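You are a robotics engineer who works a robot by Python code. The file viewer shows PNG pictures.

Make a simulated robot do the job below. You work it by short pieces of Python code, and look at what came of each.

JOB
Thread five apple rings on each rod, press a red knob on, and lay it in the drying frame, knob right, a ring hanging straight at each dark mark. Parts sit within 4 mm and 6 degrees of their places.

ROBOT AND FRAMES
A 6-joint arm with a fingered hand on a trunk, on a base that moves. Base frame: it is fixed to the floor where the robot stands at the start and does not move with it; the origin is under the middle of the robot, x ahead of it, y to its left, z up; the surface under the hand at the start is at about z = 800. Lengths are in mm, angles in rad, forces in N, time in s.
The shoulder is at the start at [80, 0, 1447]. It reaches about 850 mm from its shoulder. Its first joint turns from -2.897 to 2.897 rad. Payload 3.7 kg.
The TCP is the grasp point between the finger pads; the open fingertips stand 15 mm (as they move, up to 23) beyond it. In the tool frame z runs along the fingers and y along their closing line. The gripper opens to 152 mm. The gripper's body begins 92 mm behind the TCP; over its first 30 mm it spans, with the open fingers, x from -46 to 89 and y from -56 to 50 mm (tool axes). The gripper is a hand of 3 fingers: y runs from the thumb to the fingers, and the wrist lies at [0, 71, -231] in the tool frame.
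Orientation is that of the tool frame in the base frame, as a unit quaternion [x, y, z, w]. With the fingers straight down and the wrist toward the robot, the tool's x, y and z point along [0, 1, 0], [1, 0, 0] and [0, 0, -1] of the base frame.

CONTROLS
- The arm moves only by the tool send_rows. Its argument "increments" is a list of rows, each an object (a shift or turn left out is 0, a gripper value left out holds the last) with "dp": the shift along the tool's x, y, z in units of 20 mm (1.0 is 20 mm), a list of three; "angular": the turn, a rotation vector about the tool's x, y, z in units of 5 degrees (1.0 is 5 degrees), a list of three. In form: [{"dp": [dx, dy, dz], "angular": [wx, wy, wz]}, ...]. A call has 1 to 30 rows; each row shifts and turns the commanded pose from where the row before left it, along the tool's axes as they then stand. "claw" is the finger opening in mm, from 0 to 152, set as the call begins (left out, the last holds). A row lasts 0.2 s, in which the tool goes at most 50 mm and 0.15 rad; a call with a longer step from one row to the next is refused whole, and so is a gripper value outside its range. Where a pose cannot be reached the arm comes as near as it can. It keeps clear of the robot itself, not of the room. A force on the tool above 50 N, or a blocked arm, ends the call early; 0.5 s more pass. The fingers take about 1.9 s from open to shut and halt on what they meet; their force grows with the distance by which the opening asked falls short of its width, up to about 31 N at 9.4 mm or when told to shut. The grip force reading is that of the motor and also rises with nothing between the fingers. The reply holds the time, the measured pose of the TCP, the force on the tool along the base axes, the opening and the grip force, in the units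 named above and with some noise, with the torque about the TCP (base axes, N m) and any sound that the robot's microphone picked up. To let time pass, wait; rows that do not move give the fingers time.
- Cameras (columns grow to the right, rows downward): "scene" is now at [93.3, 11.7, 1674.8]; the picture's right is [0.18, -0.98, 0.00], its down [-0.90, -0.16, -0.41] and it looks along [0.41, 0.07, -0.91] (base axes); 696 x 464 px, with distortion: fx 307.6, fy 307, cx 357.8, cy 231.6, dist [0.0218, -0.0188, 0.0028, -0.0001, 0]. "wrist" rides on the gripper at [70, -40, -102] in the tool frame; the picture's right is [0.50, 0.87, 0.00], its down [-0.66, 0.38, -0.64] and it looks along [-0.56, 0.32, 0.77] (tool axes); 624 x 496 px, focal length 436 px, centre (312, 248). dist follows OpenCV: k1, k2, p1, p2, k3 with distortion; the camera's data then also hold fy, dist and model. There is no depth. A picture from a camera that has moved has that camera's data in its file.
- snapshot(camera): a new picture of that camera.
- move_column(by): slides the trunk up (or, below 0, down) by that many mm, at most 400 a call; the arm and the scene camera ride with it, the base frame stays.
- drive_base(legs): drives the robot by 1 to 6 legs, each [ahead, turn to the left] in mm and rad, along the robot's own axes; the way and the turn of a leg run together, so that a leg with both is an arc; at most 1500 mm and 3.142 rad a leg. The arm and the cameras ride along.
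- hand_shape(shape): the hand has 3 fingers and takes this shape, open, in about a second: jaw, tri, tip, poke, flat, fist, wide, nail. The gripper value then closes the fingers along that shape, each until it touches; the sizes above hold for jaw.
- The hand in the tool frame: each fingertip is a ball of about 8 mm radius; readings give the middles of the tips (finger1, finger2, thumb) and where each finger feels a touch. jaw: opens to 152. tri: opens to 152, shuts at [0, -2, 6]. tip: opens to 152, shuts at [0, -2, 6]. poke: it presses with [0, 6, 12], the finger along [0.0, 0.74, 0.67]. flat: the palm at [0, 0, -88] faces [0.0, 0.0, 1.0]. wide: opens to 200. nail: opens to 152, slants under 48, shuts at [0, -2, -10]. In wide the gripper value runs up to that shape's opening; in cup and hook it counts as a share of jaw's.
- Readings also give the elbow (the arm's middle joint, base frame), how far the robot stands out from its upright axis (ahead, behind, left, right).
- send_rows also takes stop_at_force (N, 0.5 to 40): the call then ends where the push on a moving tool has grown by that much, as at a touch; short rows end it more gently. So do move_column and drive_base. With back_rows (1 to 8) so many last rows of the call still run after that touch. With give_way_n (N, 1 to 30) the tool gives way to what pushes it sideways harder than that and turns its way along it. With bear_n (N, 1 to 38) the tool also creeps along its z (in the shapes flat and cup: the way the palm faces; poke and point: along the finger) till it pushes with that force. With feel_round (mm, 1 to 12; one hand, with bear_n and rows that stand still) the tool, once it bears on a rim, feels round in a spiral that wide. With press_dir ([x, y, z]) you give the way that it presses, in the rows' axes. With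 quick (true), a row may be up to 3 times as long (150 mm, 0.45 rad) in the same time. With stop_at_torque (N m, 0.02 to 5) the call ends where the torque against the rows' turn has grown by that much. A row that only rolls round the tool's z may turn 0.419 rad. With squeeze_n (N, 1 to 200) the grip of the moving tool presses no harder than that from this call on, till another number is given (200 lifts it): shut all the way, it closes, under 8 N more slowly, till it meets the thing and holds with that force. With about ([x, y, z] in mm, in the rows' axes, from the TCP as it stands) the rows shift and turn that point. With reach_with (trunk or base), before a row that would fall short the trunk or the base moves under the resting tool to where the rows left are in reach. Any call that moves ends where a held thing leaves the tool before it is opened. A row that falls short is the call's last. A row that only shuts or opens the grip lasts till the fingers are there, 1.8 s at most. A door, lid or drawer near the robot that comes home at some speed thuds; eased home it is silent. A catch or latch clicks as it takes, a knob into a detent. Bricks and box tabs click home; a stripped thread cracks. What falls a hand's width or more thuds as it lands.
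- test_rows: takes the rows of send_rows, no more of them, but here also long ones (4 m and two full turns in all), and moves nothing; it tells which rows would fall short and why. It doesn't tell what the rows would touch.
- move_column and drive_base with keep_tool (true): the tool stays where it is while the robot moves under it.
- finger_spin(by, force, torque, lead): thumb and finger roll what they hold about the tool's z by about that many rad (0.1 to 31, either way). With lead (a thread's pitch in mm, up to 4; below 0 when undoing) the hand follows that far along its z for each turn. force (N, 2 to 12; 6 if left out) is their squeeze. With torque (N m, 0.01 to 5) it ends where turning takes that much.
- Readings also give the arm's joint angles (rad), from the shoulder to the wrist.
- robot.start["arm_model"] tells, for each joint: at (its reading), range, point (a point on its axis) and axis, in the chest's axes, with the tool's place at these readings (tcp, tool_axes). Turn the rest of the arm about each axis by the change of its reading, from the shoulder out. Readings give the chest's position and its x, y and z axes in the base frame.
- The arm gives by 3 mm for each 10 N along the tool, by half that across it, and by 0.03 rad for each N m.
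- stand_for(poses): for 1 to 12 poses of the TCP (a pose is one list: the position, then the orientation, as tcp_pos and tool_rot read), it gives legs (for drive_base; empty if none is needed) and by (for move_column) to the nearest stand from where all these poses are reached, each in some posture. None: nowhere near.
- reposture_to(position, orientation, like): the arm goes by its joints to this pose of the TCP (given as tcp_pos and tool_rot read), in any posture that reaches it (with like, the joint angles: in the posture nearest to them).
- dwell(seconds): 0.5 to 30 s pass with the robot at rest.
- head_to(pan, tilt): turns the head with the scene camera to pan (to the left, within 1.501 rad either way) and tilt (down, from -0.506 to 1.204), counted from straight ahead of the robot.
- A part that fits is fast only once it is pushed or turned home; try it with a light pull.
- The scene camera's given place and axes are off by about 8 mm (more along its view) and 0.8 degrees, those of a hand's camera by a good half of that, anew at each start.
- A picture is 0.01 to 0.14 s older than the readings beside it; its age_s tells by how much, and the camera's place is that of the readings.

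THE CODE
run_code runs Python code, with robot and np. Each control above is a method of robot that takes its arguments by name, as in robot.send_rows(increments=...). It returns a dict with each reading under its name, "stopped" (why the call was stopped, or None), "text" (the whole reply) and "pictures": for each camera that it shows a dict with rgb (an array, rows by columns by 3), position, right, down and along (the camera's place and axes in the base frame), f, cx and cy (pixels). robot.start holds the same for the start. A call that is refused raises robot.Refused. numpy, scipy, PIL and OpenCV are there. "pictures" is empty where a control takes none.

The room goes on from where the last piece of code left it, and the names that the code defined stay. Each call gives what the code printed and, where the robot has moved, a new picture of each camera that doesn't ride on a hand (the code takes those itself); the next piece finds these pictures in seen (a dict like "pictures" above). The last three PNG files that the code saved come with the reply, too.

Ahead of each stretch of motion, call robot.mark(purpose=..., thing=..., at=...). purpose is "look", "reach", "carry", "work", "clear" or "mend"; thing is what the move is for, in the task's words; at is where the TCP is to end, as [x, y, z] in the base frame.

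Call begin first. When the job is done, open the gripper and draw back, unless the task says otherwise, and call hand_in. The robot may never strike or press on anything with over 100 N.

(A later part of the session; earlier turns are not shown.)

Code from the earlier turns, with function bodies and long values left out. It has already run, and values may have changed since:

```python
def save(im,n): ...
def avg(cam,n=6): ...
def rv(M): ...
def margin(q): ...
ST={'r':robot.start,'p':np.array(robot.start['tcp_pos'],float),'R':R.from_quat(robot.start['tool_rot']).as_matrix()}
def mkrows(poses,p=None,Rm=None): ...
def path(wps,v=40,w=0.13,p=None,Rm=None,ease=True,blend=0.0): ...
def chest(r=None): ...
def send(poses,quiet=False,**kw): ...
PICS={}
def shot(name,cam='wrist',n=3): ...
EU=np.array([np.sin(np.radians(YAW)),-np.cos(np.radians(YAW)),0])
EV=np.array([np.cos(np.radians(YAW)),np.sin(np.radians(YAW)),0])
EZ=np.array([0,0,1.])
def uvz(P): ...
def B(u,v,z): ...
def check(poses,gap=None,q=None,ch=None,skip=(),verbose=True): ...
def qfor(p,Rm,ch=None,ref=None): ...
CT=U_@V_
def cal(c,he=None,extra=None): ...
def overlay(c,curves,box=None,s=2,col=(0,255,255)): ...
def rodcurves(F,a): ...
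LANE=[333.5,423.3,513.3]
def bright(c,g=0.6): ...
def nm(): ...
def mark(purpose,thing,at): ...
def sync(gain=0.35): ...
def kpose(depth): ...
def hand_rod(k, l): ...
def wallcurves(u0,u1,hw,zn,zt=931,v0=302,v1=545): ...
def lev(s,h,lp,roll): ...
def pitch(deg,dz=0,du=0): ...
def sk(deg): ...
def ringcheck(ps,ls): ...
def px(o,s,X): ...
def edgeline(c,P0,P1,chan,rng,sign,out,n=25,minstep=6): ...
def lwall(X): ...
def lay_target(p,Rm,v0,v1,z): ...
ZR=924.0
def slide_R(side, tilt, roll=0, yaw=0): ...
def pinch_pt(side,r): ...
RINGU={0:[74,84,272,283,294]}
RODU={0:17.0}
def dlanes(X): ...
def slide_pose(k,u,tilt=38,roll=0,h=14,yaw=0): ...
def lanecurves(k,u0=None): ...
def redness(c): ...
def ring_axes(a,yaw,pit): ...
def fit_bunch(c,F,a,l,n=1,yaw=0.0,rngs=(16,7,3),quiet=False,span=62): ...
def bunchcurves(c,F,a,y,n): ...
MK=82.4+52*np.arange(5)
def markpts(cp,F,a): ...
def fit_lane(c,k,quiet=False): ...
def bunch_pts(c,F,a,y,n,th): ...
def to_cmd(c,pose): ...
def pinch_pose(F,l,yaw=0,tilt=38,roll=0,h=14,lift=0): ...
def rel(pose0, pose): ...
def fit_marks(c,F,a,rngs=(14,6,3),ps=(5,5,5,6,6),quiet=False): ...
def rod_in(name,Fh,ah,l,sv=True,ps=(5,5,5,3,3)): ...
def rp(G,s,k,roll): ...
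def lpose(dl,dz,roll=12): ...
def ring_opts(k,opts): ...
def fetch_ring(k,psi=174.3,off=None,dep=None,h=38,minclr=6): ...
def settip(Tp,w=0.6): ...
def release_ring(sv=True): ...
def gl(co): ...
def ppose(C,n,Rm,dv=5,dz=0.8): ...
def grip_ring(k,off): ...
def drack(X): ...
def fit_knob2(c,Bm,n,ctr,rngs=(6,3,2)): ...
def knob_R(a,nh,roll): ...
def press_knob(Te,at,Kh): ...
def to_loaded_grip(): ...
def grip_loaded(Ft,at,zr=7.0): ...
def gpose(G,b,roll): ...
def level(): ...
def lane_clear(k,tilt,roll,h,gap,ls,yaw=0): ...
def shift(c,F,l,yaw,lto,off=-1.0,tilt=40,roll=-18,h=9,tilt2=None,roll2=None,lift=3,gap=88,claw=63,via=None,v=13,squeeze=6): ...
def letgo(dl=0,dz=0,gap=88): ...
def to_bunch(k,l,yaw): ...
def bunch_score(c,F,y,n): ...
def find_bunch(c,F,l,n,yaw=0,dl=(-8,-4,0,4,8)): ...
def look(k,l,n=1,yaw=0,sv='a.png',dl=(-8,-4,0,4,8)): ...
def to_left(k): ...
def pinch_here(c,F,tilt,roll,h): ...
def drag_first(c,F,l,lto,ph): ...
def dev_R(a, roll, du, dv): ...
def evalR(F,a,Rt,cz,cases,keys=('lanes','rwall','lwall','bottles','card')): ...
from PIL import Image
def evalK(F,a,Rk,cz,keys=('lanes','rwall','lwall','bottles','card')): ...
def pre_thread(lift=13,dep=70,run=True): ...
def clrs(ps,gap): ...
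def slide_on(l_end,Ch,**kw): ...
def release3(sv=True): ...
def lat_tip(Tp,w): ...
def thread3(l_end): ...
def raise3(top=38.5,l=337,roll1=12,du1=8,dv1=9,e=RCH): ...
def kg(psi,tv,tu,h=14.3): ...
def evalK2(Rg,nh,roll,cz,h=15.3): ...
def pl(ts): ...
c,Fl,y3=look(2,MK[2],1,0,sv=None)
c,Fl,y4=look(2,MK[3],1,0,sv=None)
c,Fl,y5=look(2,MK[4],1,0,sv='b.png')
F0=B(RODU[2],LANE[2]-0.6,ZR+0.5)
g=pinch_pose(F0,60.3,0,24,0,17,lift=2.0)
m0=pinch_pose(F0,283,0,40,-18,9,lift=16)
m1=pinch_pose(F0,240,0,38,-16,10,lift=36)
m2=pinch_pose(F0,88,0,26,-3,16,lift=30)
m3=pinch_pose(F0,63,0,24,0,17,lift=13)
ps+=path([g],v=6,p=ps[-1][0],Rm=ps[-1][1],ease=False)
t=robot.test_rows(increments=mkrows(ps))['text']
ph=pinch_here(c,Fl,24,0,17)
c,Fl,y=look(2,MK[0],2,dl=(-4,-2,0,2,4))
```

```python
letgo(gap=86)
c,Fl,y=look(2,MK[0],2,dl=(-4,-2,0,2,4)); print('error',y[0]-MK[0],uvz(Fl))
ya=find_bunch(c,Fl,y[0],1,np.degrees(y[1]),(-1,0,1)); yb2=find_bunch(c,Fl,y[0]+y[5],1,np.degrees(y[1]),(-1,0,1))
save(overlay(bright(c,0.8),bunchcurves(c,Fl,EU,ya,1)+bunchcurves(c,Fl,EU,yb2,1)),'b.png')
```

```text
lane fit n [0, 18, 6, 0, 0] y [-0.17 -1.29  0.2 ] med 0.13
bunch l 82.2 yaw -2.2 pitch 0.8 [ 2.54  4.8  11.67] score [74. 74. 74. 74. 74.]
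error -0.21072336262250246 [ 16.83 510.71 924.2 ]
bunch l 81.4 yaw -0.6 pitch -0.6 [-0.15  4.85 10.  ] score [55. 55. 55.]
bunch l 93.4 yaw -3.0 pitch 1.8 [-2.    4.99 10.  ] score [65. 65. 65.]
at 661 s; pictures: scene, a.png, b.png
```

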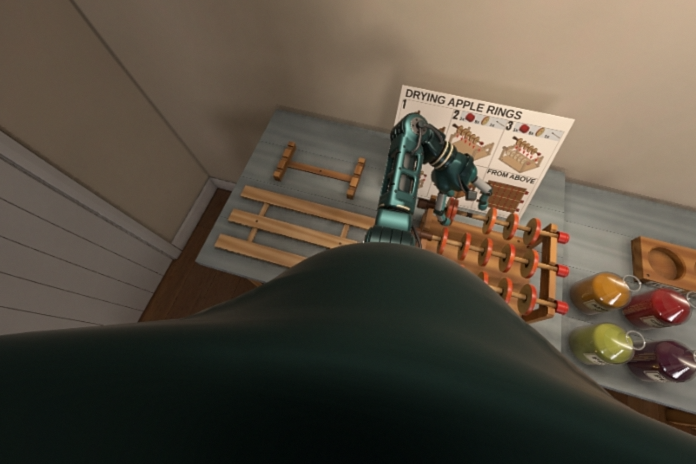

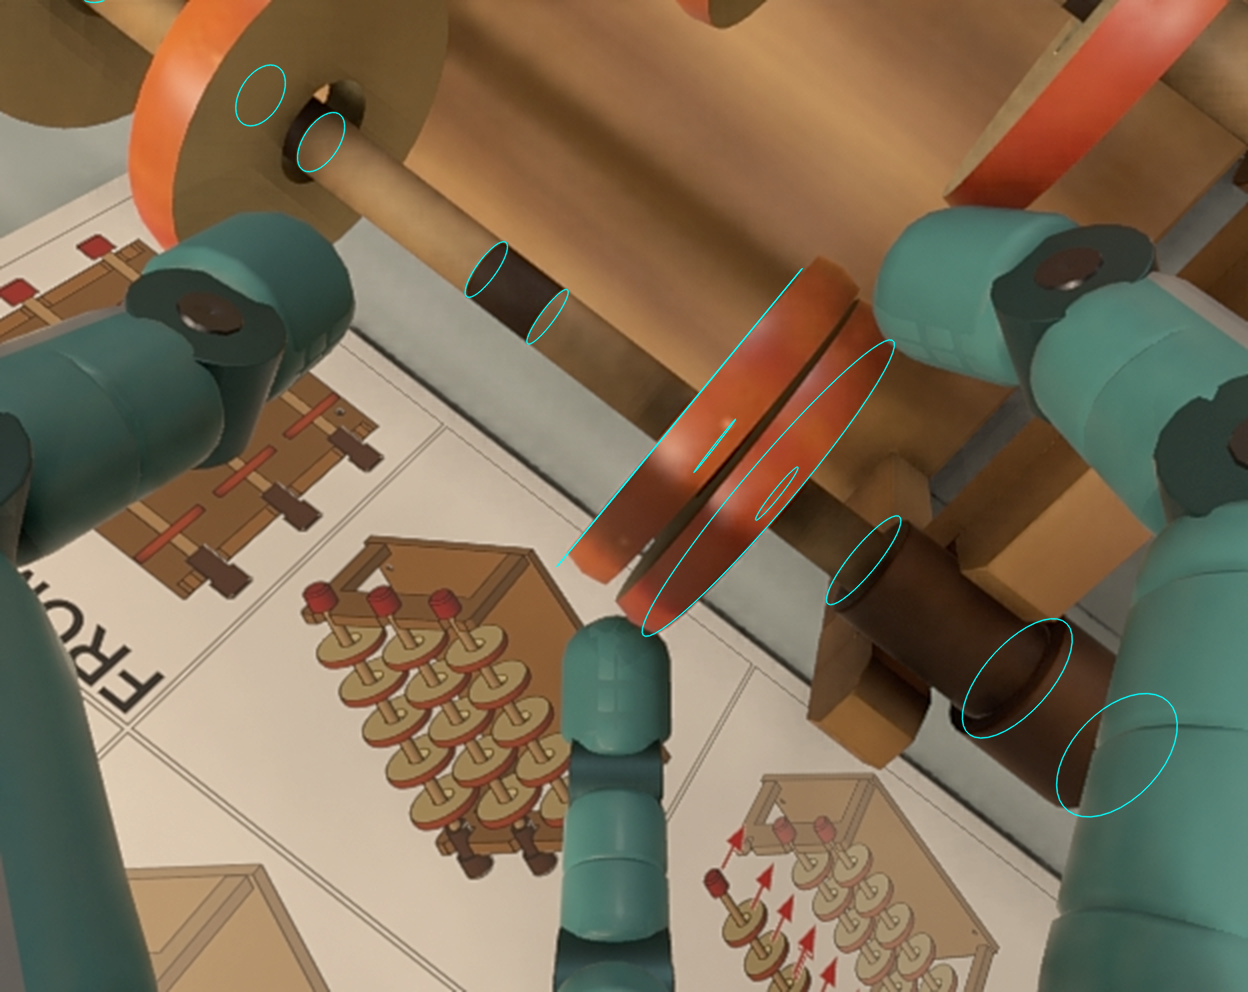

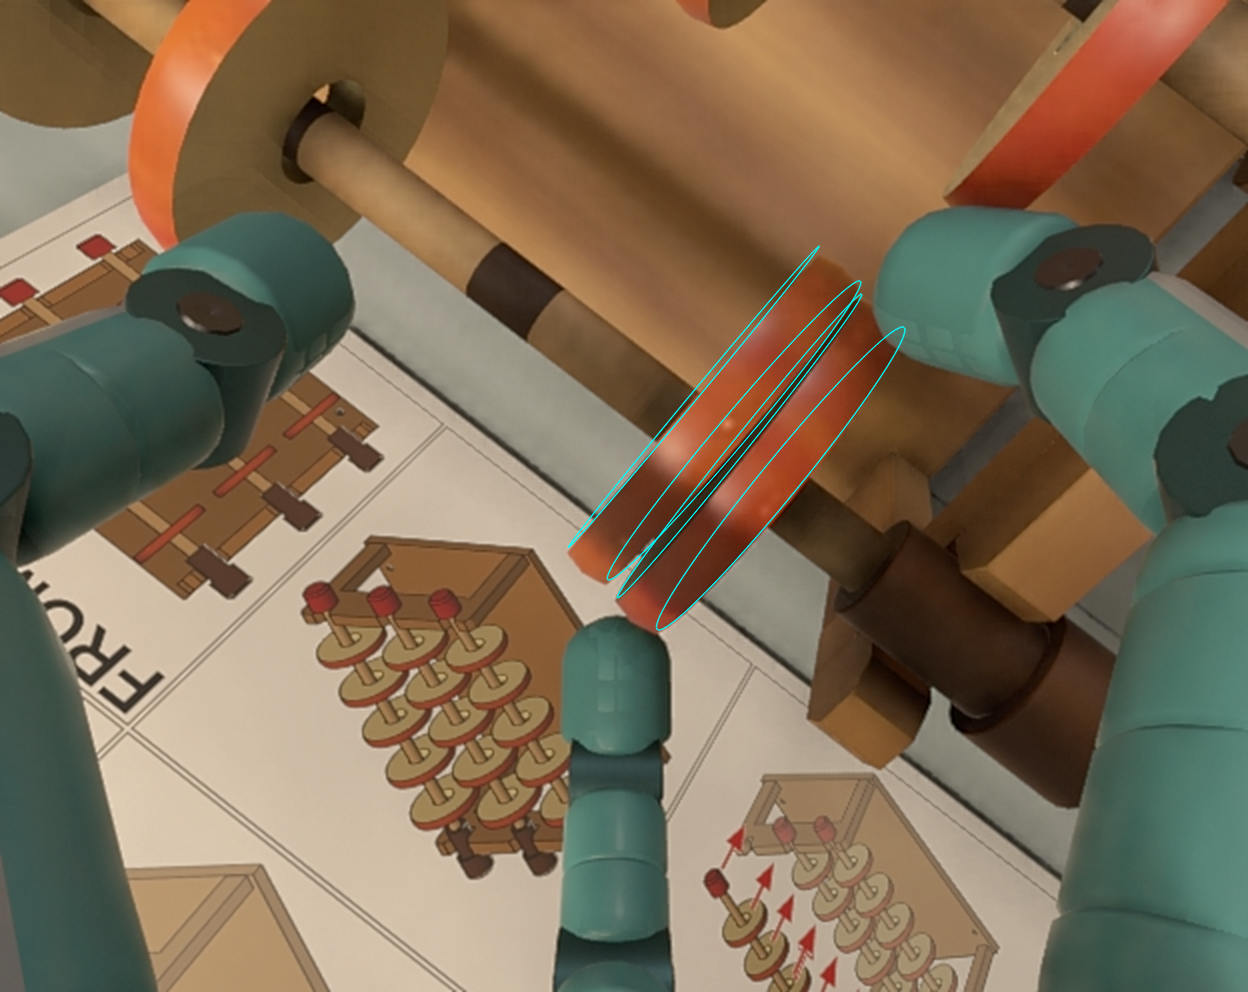

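```python
RINGU[2]=[17+x for x in (81.7,93.4,y3[0],y4[0],y5[0])]
r=shift(c,Fl,93.3,-2.5,MK[1]-0.6,off=1,tilt=32,roll=-14,h=10.5,tilt2=39,roll2=-18,gap=86)
c,Fl,y=look(2,MK[1],1,0); print('error',y[0]-MK[1],uvz(Fl))
```

```text
n 3 ikerr 0.01 margin 0.23 dq 0.15 qend [ 0.01  0.61  0.    0.95 -1.25 -1.77 -1.76] {'lwall': (25, 'f0', 0), 'lanes': (0, 'f1', 2)}
t 668.3 p [ 500.6 -179.5  945. ] dcmd [-0.53 -0.04 -1.45] rot err deg [-0.13 -0.08 -0.01] F [0.9, -0.3, 0.2] gap 70.1 gf 5.8 stop None
   {'mean force': [-0.06, 0.02, 0.1], 'touch': [[33.8, 24.6, 7.2], [-34.4, 23.3, 7.5], None], "joints allow a turn about the tool's z of": [0.524, -1.047]}
t 670.1 p [ 499.  -216.4  948.1] dcmd [-1.49  1.16 -1.05] rot err deg [ 0.01  0.07 -0.12] F [0.0, -0.3, -0.7] gap 70.4 gf 6.3 stop None
   {'touch': [[34.9, 24.0, 6.6], [-34.3, 24.2, 7.4], None], "joints allow a turn about the tool's z of": [0.349, -1.047]}
lane fit n [6, 5, 6, 8, 1] y [ 0.27 -1.44  0.28] med 0.12
bunch l 133.6 yaw 2.7 pitch 5.8 [-0.25  4.84 10.  ] score [65. 65. 65. 13.  0.]
error -0.785881987296932 [ 17.27 510.56 924.28]
at 671 s; pictures: scene, a.png
```

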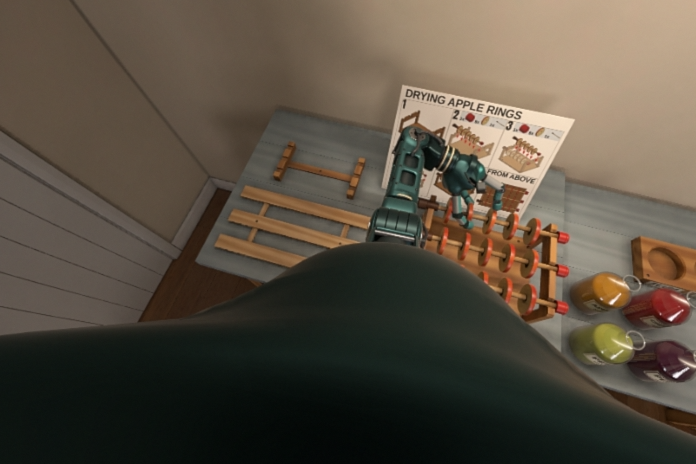

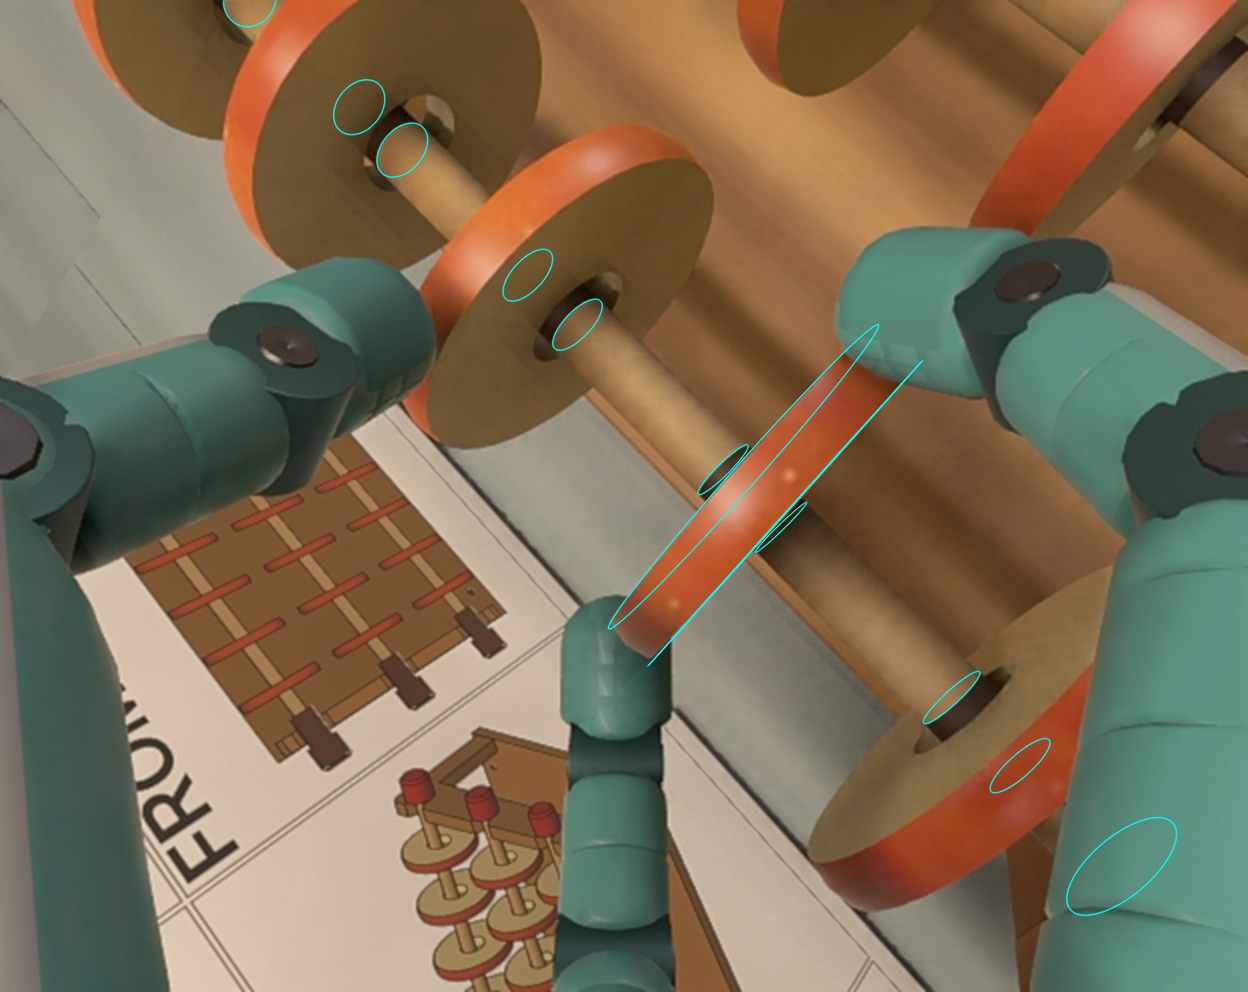

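```python
letgo(gap=86)
c,Fl,y2=look(2,MK[1],1,0,sv=None); print('ring 2 error',y2[0]-MK[1],uvz(Fl))
y1=find_bunch(c,Fl,MK[0],1,0,(-2,0,2)); y3b=find_bunch(c,Fl,MK[2],1,0,(-2,0,2))
save(overlay(bright(c,0.8),bunchcurves(c,Fl,EU,y2,1)+bunchcurves(c,Fl,EU,y1,1)+bunchcurves(c,Fl,EU,y3b,1)),'a.png')
```

```text
lane fit n [6, 5, 7, 8, 1] y [ 0.22 -1.59  0.4 ] med 0.32
bunch l 132.6 yaw 0.9 pitch 0.3 [-0.42  4.87 10.  ] score [28. 75. 76.  2.  0.]
ring 2 error -1.8332084498724157 [ 17.22 510.41 924.4 ]
bunch l 81.6 yaw -0.4 pitch 0.5 [-0.    5.17 10.  ] score [56. 56. 56.]
bunch l 186.8 yaw -1.8 pitch 0.4 [-0.41  4.86 10.  ] score [74. 74. 74.]
at 673 s; pictures: scene, a.png
```

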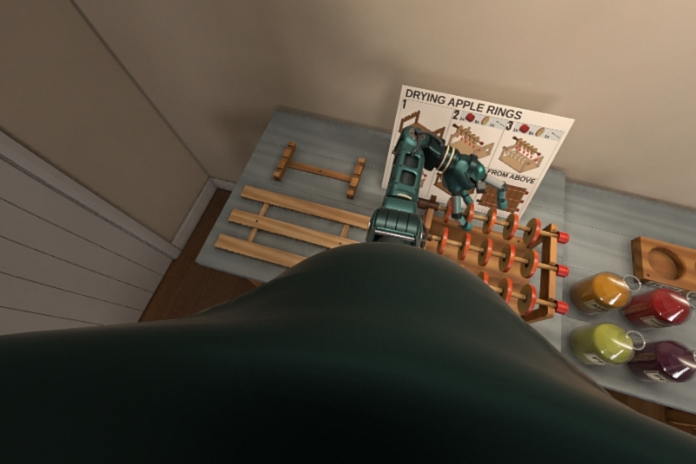

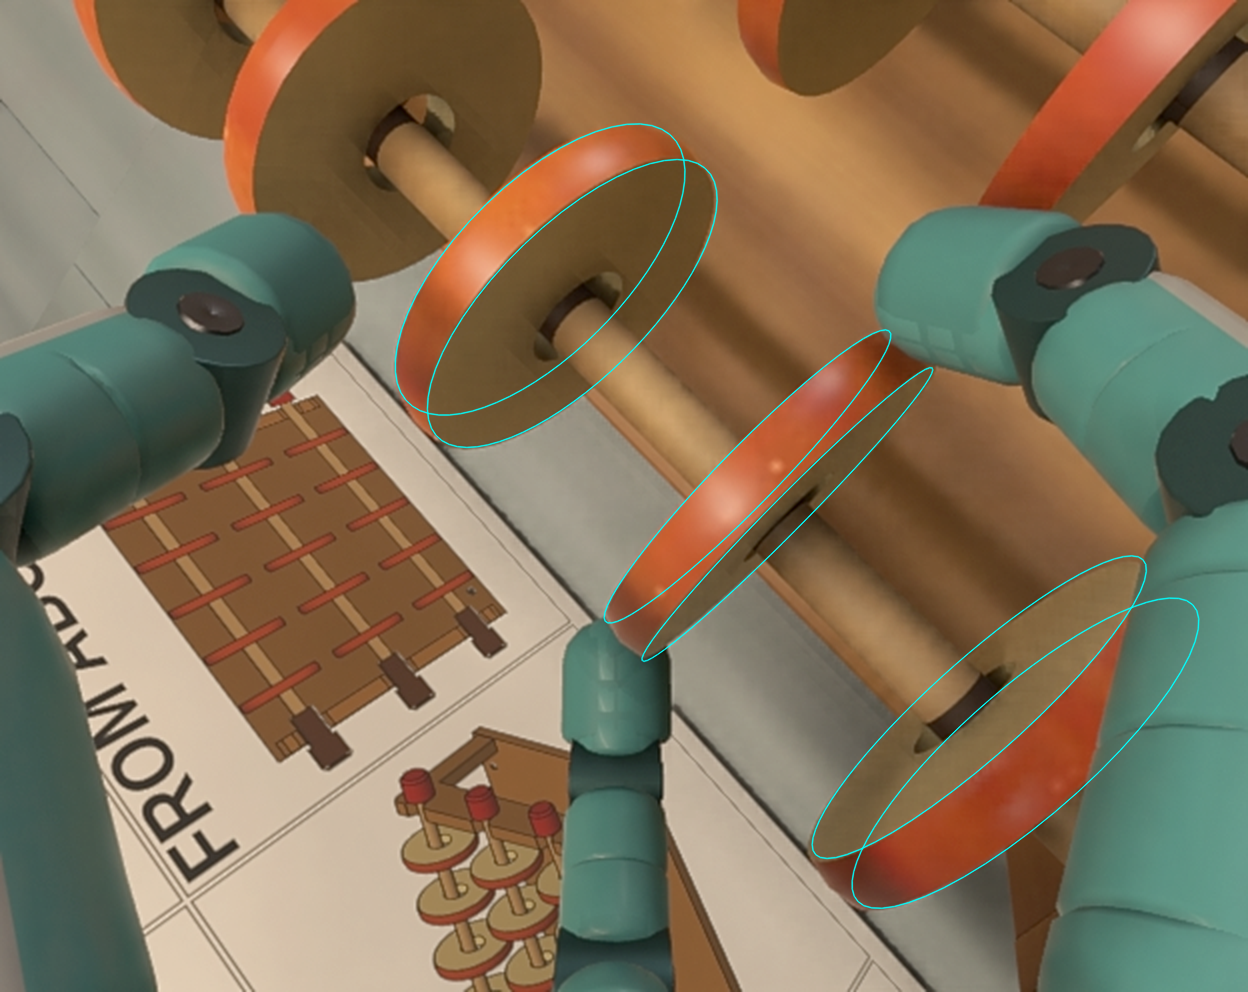

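```python
RINGU[2]=[17.2+x for x in (y1[0],y2[0],y3b[0],y4[0],y5[0])]; sync()
print('cam axis',uvz(ST['R']@CT[:,2]),'cam right',uvz(ST['R']@CT[:,0]),'cam down',uvz(ST['R']@CT[:,1]),'tool z',uvz(ST['R'][:,2]),uvz(ST['p']))
c_,yw=chest()
pts=np.array([B(u,v,z) for u in (17,99,203,307,391) for v in LANE for z in (924,)])
for P in ((100,520,1120),(40,500,1100),(-20,500,1080),(-80,480,1060),(0,460,1120)):
  for tilt,roll in ((39,-18),(45,-10),(50,-18),(55,-10)):
    Rs=slide_R(1,tilt,roll,0); p=B(*P); q=qfor(p,Rs)
    if q is None: print(P,tilt,roll,None); continue
    X=(pts-p)@Rs-np.array([70,-40,-102.]); X=X@CT; uv=np.c_[312+436*X[:,0]/X[:,2],248+436*X[:,1]/X[:,2]]
    ins=((uv>20)&(uv<[604,476])).all(1).sum()
    print(P,tilt,roll,round(margin(q),2),q.round(2),ins,uv.min(0).round(),uv.max(0).round())
```

```text
cam axis [ 0.23  0.28 -0.93] cam right [-0.67 -0.65 -0.36] cam down [-0.7   0.71  0.04] tool z [ 0.63 -0.25 -0.74] [166.39 519.03 948.85]
(100, 520, 1120) 39 -18 0.13 [-0.09  0.68  0.    1.38 -1.52 -1.88 -2.35] 6 [ 173. -215.] [756. 309.]
(100, 520, 1120) 45 -10 0.18 [-0.13  0.61  0.    1.45 -1.61 -1.82 -2.23] 5 [ 230. -247.] [898. 310.]
(100, 520, 1120) 50 -18 0.21 [-0.14  0.62  0.    1.34 -1.66 -1.79 -2.29] 7 [ 244. -149.] [850. 362.]
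(100, 520, 1120) 55 -10 0.24 [-0.17  0.57  0.    1.38 -1.74 -1.77 -2.15] 4 [ 290. -184.] [1018.  363.]
(40, 500, 1100) 39 -18 0.02 [-0.22  0.65  0.    1.36 -1.56 -1.99 -2.29] 5 [ 104. -249.] [645. 268.]
(40, 500, 1100) 45 -10 0.06 [-0.26  0.58  0.    1.42 -1.65 -1.95 -2.18] 5 [ 167. -270.] [744. 263.]
(40, 500, 1100) 50 -18 0.09 [-0.27  0.6   0.    1.3  -1.7  -1.92 -2.24] 7 [ 187. -176.] [714. 306.]
(40, 500, 1100) 55 -10 0.1 [-0.3   0.55  0.    1.32 -1.78 -1.91 -2.11] 5 [ 236. -201.] [820. 301.]
(-20, 500, 1080) 39 -18 -0.08 [-0.33  0.71  0.    1.17 -1.53 -2.09 -2.14] 4 [  46. -312.] [564. 206.]
(-20, 500, 1080) 45 -10 -0.06 [-0.38  0.65  0.    1.22 -1.63 -2.06 -2.04] 4 [ 116. -324.] [641. 197.]
(-20, 500, 1080) 50 -18 -0.04 [-0.38  0.68  0.    1.07 -1.67 -2.04 -2.09] 5 [ 145. -224.] [624. 234.]
(-20, 500, 1080) 55 -10 -0.03 [-0.41  0.64  0.    1.09 -1.75 -2.04 -1.97] 5 [ 196. -242.] [701. 226.]
(-80, 480, 1060) 39 -18 -0.2 [-0.46  0.74  0.    1.04 -1.49 -2.2  -2.01] 3 [ -24. -347.] [453. 165.]
(-80, 480, 1060) 45 -10 -0.18 [-0.5   0.69  0.    1.07 -1.6  -2.19 -1.91] 3 [  57. -344.] [507. 156.]
(-80, 480, 1060) 50 -18 -0.17 [-0.5   0.75  0.    0.87 -1.6  -2.17 -1.94] 4 [  93. -247.] [508. 186.]
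(-80, 480, 1060) 55 -10 -0.18 [-0.53  0.71  0.    0.88 -1.69 -2.18 -1.83] 4 [ 150. -255.] [558. 178.]
(0, 460, 1120) 39 -18 -0.07 [-0.33  0.61  0.    1.53 -1.68 -2.08 -2.43] 8 [  76. -197.] [528. 265.]
(0, 460, 1120) 45 -10 -0.03 [-0.38  0.55  0.    1.57 -1.76 -2.03 -2.32] 7 [ 144. -209.] [598. 257.]
(0, 460, 1120) 50 -18 0.0 [-0.39  0.56  0.    1.46 -1.79 -2.   -2.38] 10 [ 162. -131.] [583. 297.]
(0, 460, 1120) 55 -10 0.02 [-0.42  0.51  0.    1.48 -1.87 -1.98 -2.25] 8 [ 215. -147.] [654. 289.]
at 673 s; pictures: none, as the robot has not moved
```

```python
res=[]
for u in (60,100,140,180):
 for v in (400,440,480):
  for z in (1130,1170):
   for tilt in (30,39,48):
    for roll in (-36,-27,-18):
     for yaw in (-20,0):
      Rs=slide_R(1,tilt,roll,yaw); p=B(u,v,z)
      X=(pts-p)@Rs-np.array([70,-40,-102.]); X=X@CT; uv=np.c_[312+436*X[:,0]/X[:,2],248+436*X[:,1]/X[:,2]]
      ins=((uv>15)&(uv<[609,481])).all(1).sum()
      if ins<14: continue
      q=qfor(p,Rs)
      if q is None or margin(q)<0.06: continue
      res.append((np.linalg.norm(p-ST['p'])/40+np.linalg.norm(rv(ST['R'].T@Rs))/0.12,u,v,z,tilt,roll,yaw,int(ins),round(float(margin(q)),2),uv.min(0).round(),uv.max(0).round()))
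res.sort(key=lambda x:x[0])
for x in res[:14]: print(x)
```

```text
(np.float64(6.355365504369197), 180, 400, 1170, 39, -18, 0, 14, 0.18, array([188.,  15.]), array([657., 470.]))
(np.float64(6.561826593468981), 100, 400, 1170, 39, -18, 0, 14, 0.1, array([141., -34.]), array([565., 393.]))
(np.float64(6.91260551809141), 100, 400, 1130, 39, -27, 0, 14, 0.08, array([ 78., -22.]), array([534., 447.]))
(np.float64(7.1262245747825474), 180, 440, 1170, 39, -27, 0, 14, 0.18, array([180.,  21.]), array([651., 478.]))
(np.float64(7.153326002397355), 140, 440, 1170, 39, -27, 0, 14, 0.17, array([156.,  -3.]), array([605., 437.]))
(np.float64(7.346470457223787), 100, 440, 1170, 39, -27, 0, 14, 0.1, array([133., -27.]), array([562., 398.]))
(np.float64(7.53311893397324), 180, 400, 1170, 39, -27, 0, 14, 0.09, array([153.,  55.]), array([607., 510.]))
(np.float64(7.558473861668027), 140, 400, 1170, 39, -27, 0, 15, 0.09, array([130.,  30.]), array([564., 469.]))
(np.float64(7.576955960485619), 180, 400, 1170, 30, -18, 0, 14, 0.11, array([141., -17.]), array([608., 421.]))
(np.float64(7.6450880988779994), 140, 400, 1170, 48, -18, 0, 14, 0.26, array([211.,  23.]), array([658., 478.]))
(np.float64(7.6715179190027), 180, 440, 1170, 30, -27, 0, 14, 0.12, array([133., -11.]), array([601., 428.]))
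(np.float64(7.739580023073024), 100, 400, 1170, 39, -27, 0, 14, 0.09, array([108.,   6.]), array([522., 429.]))
(np.float64(7.7663886708781895), 100, 440, 1130, 39, -36, 0, 14, 0.08, array([ 72., -17.]), array([537., 447.]))
(np.float64(7.826194260282996), 100, 400, 1170, 48, -18, 0, 14, 0.2, array([193.,   1.]), array([608., 432.]))
at 673 s; pictures: none, as the robot has not moved
```

```python
Rs=slide_R(1,41,-23,0); pe=B(150,410,1160)
W=[(ST['p']+EZ*25+EV*4,ST['R']),(ST['p']+EZ*58+EV*9,ST['R']),(B(160,480,1085),slide_R(1,40,-20,0)),(pe,Rs)]
ps=path(W[:1],v=13,ease=False); ps+=path(W[1:],v=34,w=0.1,p=ps[-1][0],Rm=ps[-1][1],blend=0.6)
clrs(ps,86); check(ps,gap=86)
t=robot.test_rows(increments=mkrows(ps))['text']; assert 'every row' in t,t
mark('clear','apple ring',pe)
r=send(ps)
n=nm(); shot(n,n=6); c=cal(PICS[n])
Image.fromarray(bright(c,0.8)['rgb']).resize((1248,992),Image.LANCZOS).save('w.png')
s=avg('scene',5); Image.fromarray(s['rgb']).resize((1392,928),Image.LANCZOS).save('s.png')
```

```text
['2:lanes/f1', '7:lanes/f1', '18:lanes/f1', '36:lanes/f1', '54:lanes/f1', '78:lanes/f1', '103:lanes/f1', '127:lanes/fore', '127:lanes/fore', '128:lanes/fore']
n 10 ikerr 0.02 margin 0.2 dq 0.18 qend [-0.03  0.45  0.    1.95 -1.61 -1.8  -2.8 ] {'lanes': (2, 'f1', 0)}
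t 675.0 p [ 391.7 -189.3 1160.5] dcmd [-1.37  0.68  0.5 ] rot err deg [ 0.29 -0.18 -0.01] F [0.7, 0.6, -0.5] gap 85.5 gf 0.0 stop None
   {"joints allow a turn about the tool's z of": [0.524, -0.175]}
at 675 s; pictures: scene, w.png, s.png
```

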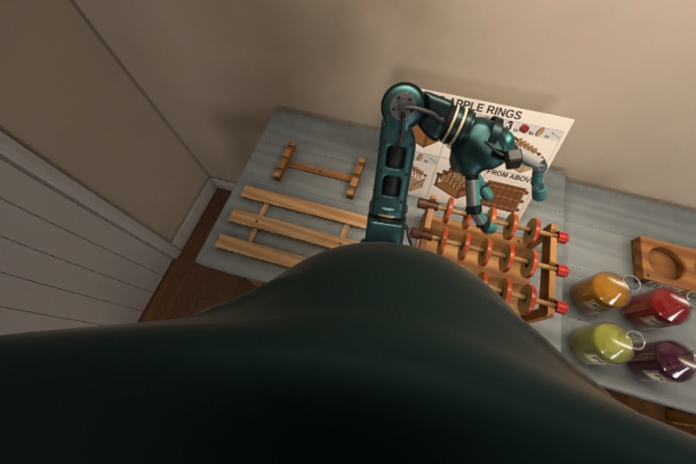

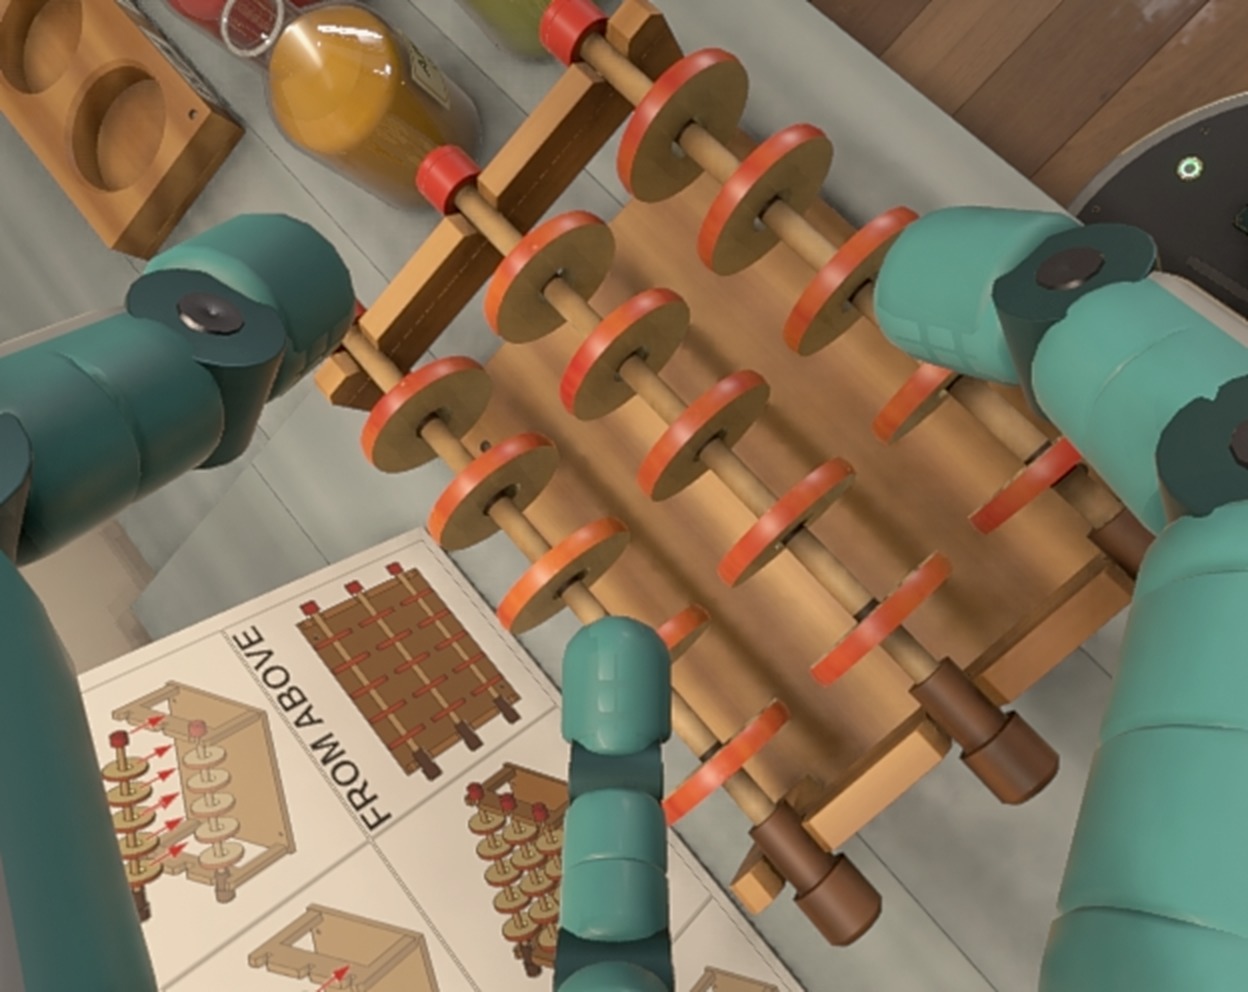

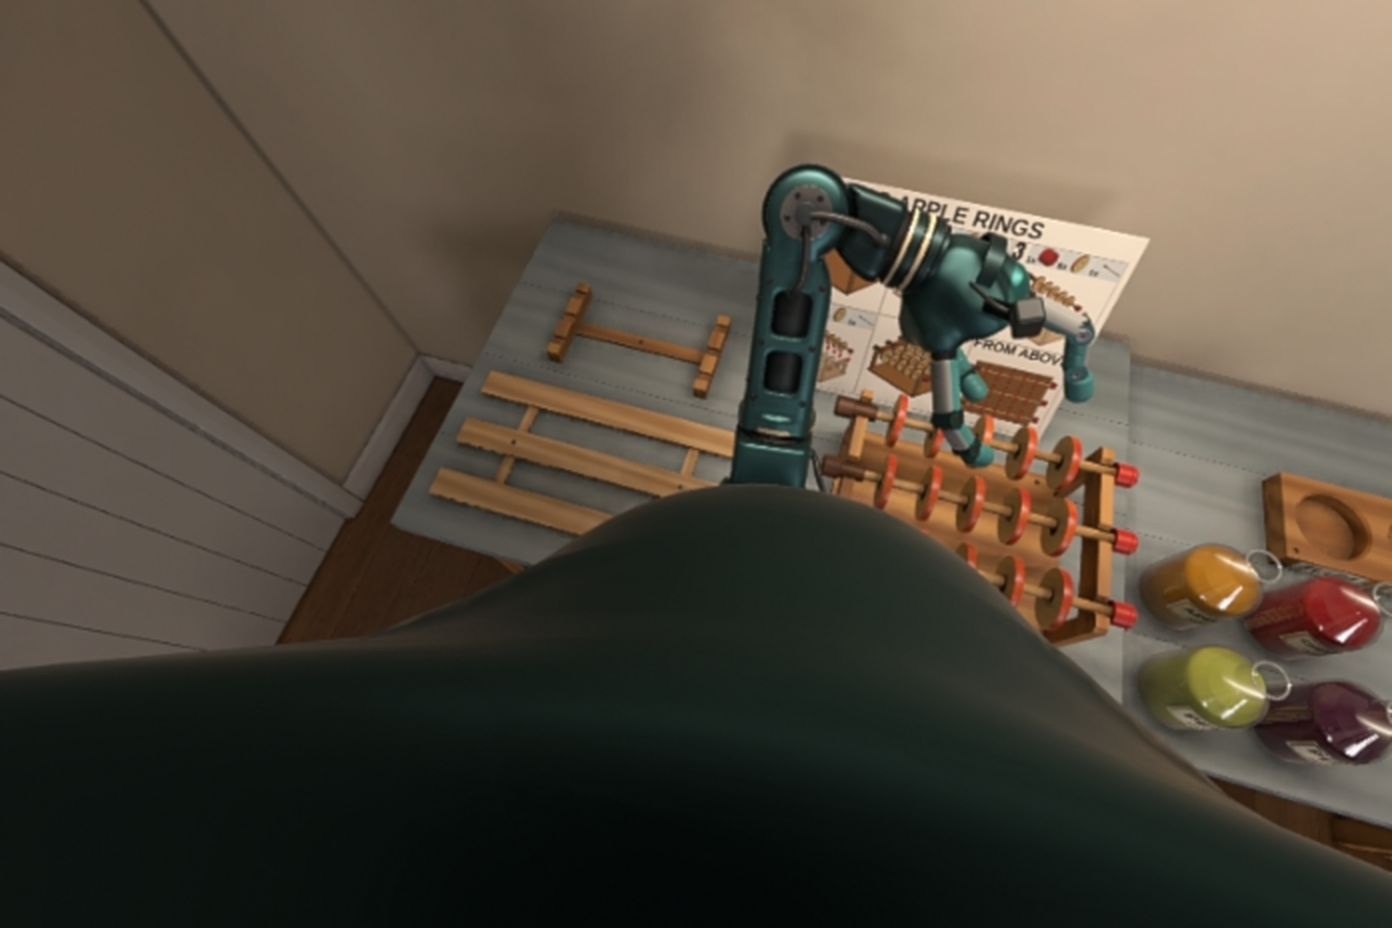

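```python
cur=[]
for k in range(3):
    Fk=fit_lane(c,k); print('lane',k,uvz(Fk).round(1))
    cur+=rodcurves(Fk,EU)
    for j in range(5):
        ys=[fit_bunch(c,Fk,EU,MK[j]+d,1,0.0,quiet=True) for d in (-3,0,3)]; sc=[bunch_score(c,Fk,y,1) for y in ys]; y=ys[int(np.argmax(sc))]
        print('   ring',j+1,'off mark %.1f  u %.1f (nominal %.1f) yaw %.1f pitch %.1f score %d'%(y[0]-MK[j],uvz(Fk)[0]+y[0],16.6+MK[j],np.degrees(y[1]),np.degrees(y[2]),max(sc)))
        cur+=bunchcurves(c,Fk,EU,y,1)
save(overlay(bright(c,0.8),cur),'a.png')
```

```text
lane fit n [1, 3, 5, 10, 8] y [ 1.01 -0.89  0.53] med 0.33
lane 0 [ 18.  334.7 924.5]
   ring 1 off mark -1.1  u 99.3 (nominal 99.0) yaw -3.1 pitch -0.4 score 47
   ring 2 off mark -1.7  u 150.7 (nominal 151.0) yaw -2.9 pitch 0.3 score 38
   ring 3 off mark -0.1  u 204.4 (nominal 203.0) yaw 1.0 pitch 1.0 score 69
   ring 4 off mark 0.4  u 256.8 (nominal 255.0) yaw 0.9 pitch 1.5 score 68
   ring 5 off mark -0.2  u 308.2 (nominal 307.0) yaw 1.2 pitch 1.2 score 60
lane fit n [7, 7, 6, 7, 7] y [ 0.83 -1.    0.74] med 0.2
lane 1 [ 18.3 422.6 924.7]
   ring 1 off mark -1.6  u 99.1 (nominal 99.0) yaw 0.1 pitch -0.3 score 73
   ring 2 off mark 0.3  u 153.0 (nominal 151.0) yaw 0.2 pitch 1.2 score 67
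   ring 3 off mark -0.6  u 204.2 (nominal 203.0) yaw 1.5 pitch 1.7 score 60
   ring 4 off mark -0.0  u 256.7 (nominal 255.0) yaw 1.6 pitch 3.3 score 61
   ring 5 off mark 0.5  u 309.3 (nominal 307.0) yaw 0.7 pitch 3.4 score 57
lane fit n [7, 0, 7, 6, 8] y [ 1.04 -0.84  1.15] med 0.29
lane 2 [ 18.  511.2 925.2]
   ring 1 off mark -0.4  u 100.0 (nominal 99.0) yaw -1.4 pitch 0.8 score 77
   ring 2 off mark -4.3  u 148.1 (nominal 151.0) yaw 5.1 pitch 0.5 score 23
   ring 3 off mark 1.2  u 205.6 (nominal 203.0) yaw -1.3 pitch 2.7 score 56
   ring 4 off mark 1.3  u 257.8 (nominal 255.0) yaw 1.4 pitch 2.7 score 60
   ring 5 off mark 1.1  u 309.5 (nominal 307.0) yaw 0.5 pitch 2.1 score 58
at 675 s; pictures: a.png
```

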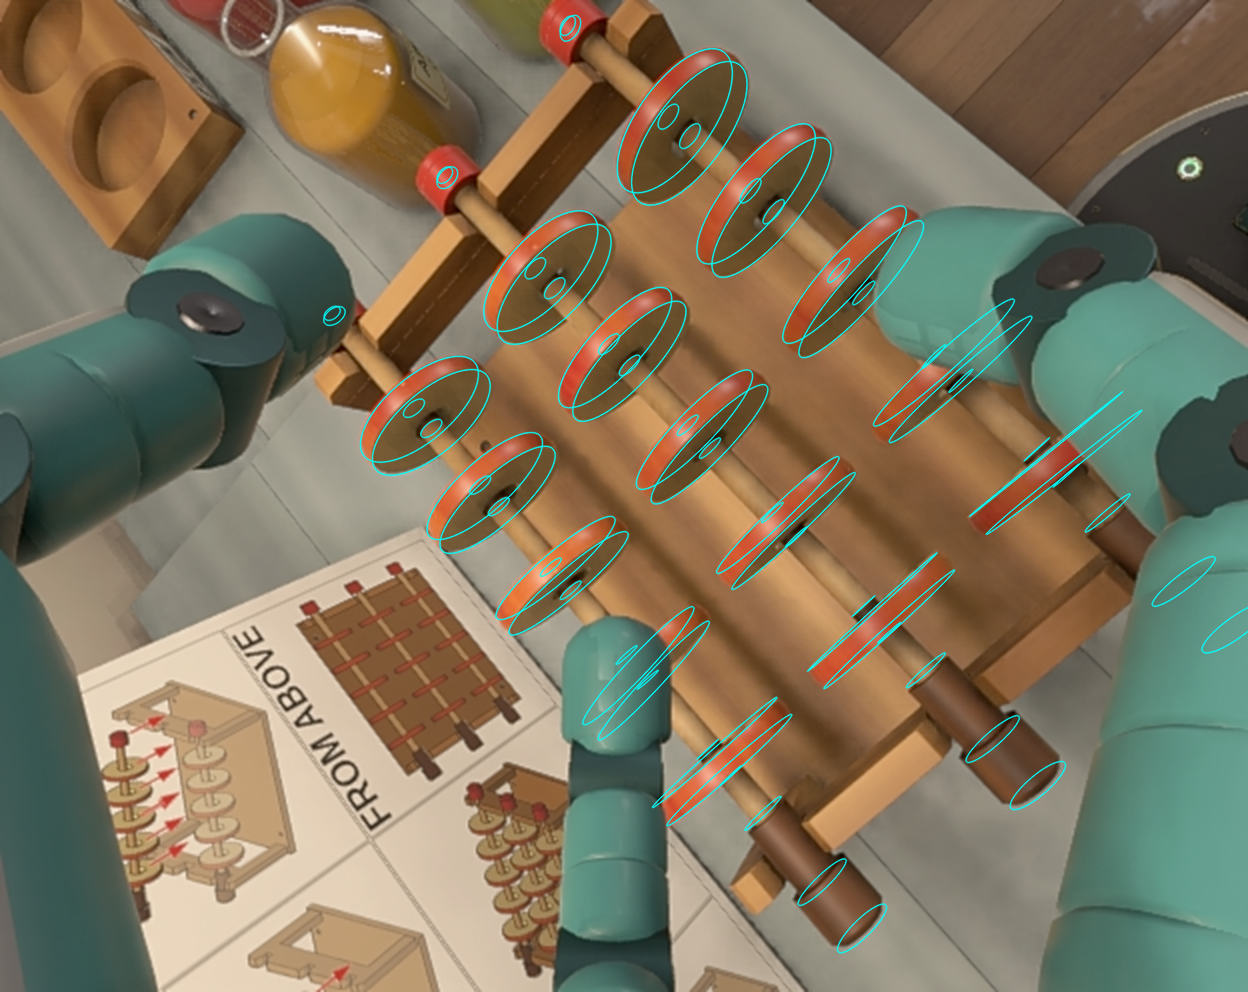

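```python
Fk=fit_lane(c,2,quiet=True)
im=overlay(bright(c,0.8),bunchcurves(c,Fk,EU,y2,1)+bunchcurves(c,Fk,EU,y1,1)+bunchcurves(c,Fk,EU,y3b,1)); save(im,'a.png')
Image.open('a.png').crop((460,480,860,860)).resize((1200,1140),Image.LANCZOS).save('a.png')
s=avg('scene',8); Image.fromarray(s['rgb'][180:330,400:590]).resize((1330,1050),Image.BICUBIC).save('s.png')
```

```text
at 675 s; pictures: a.png, s.png
```

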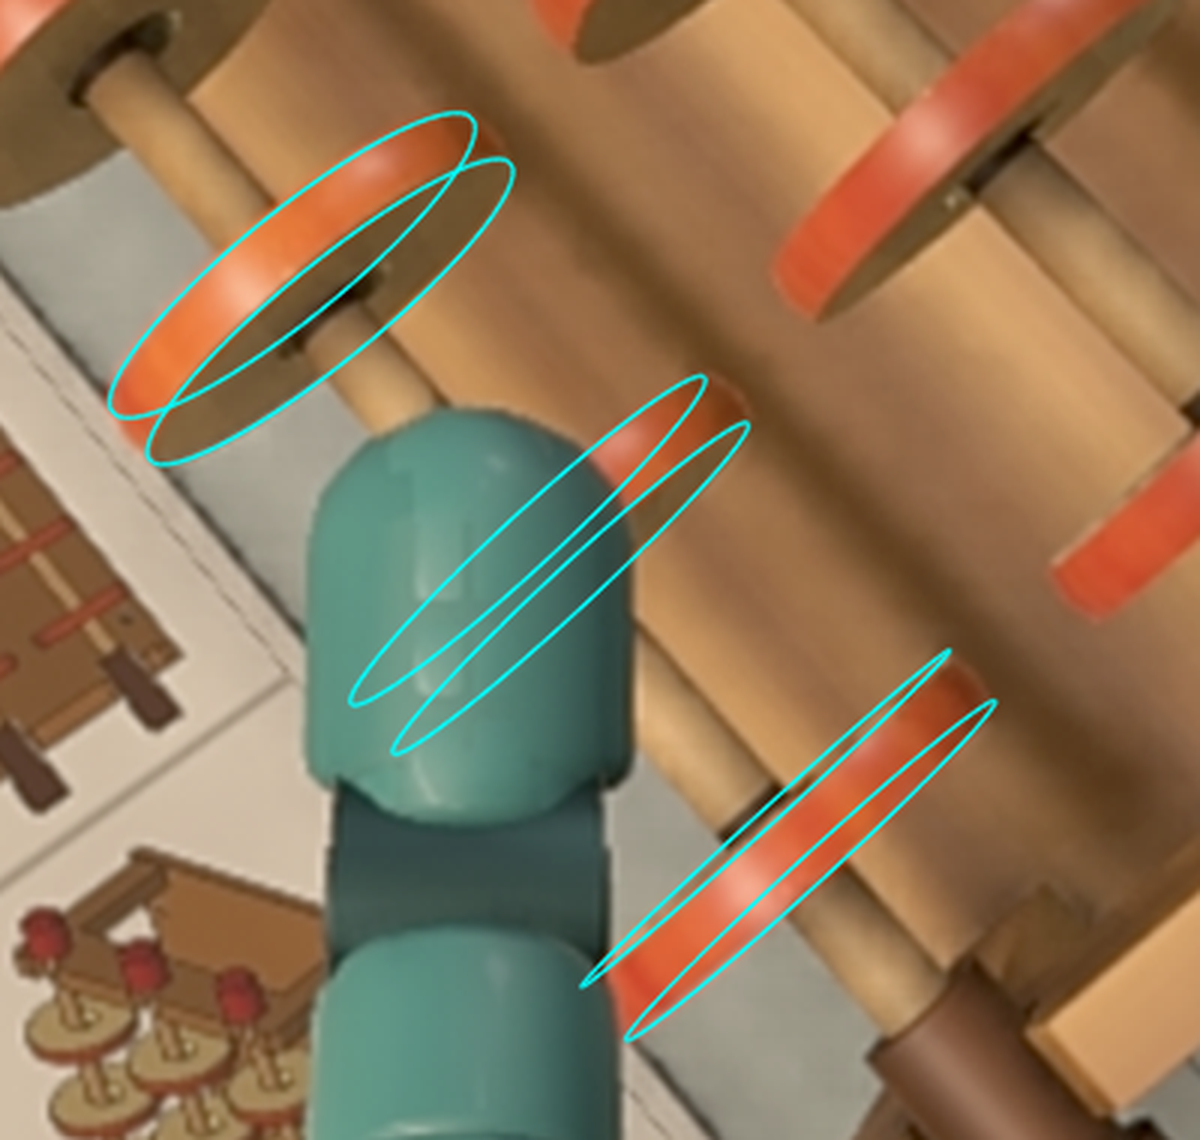

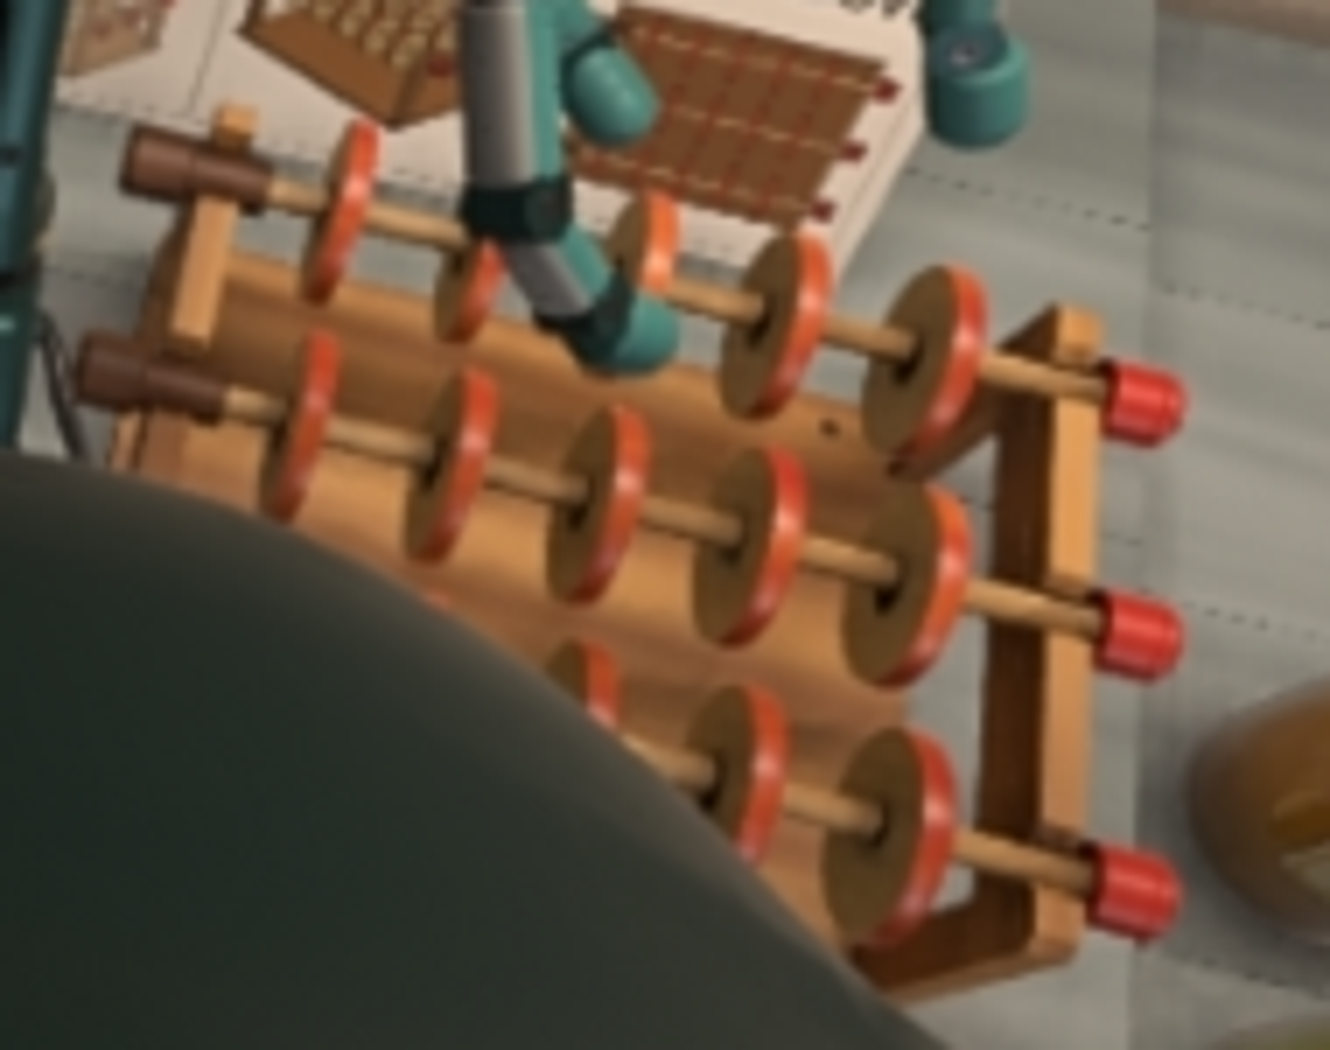

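Request:
hand_in()

```text
Handed in.
```

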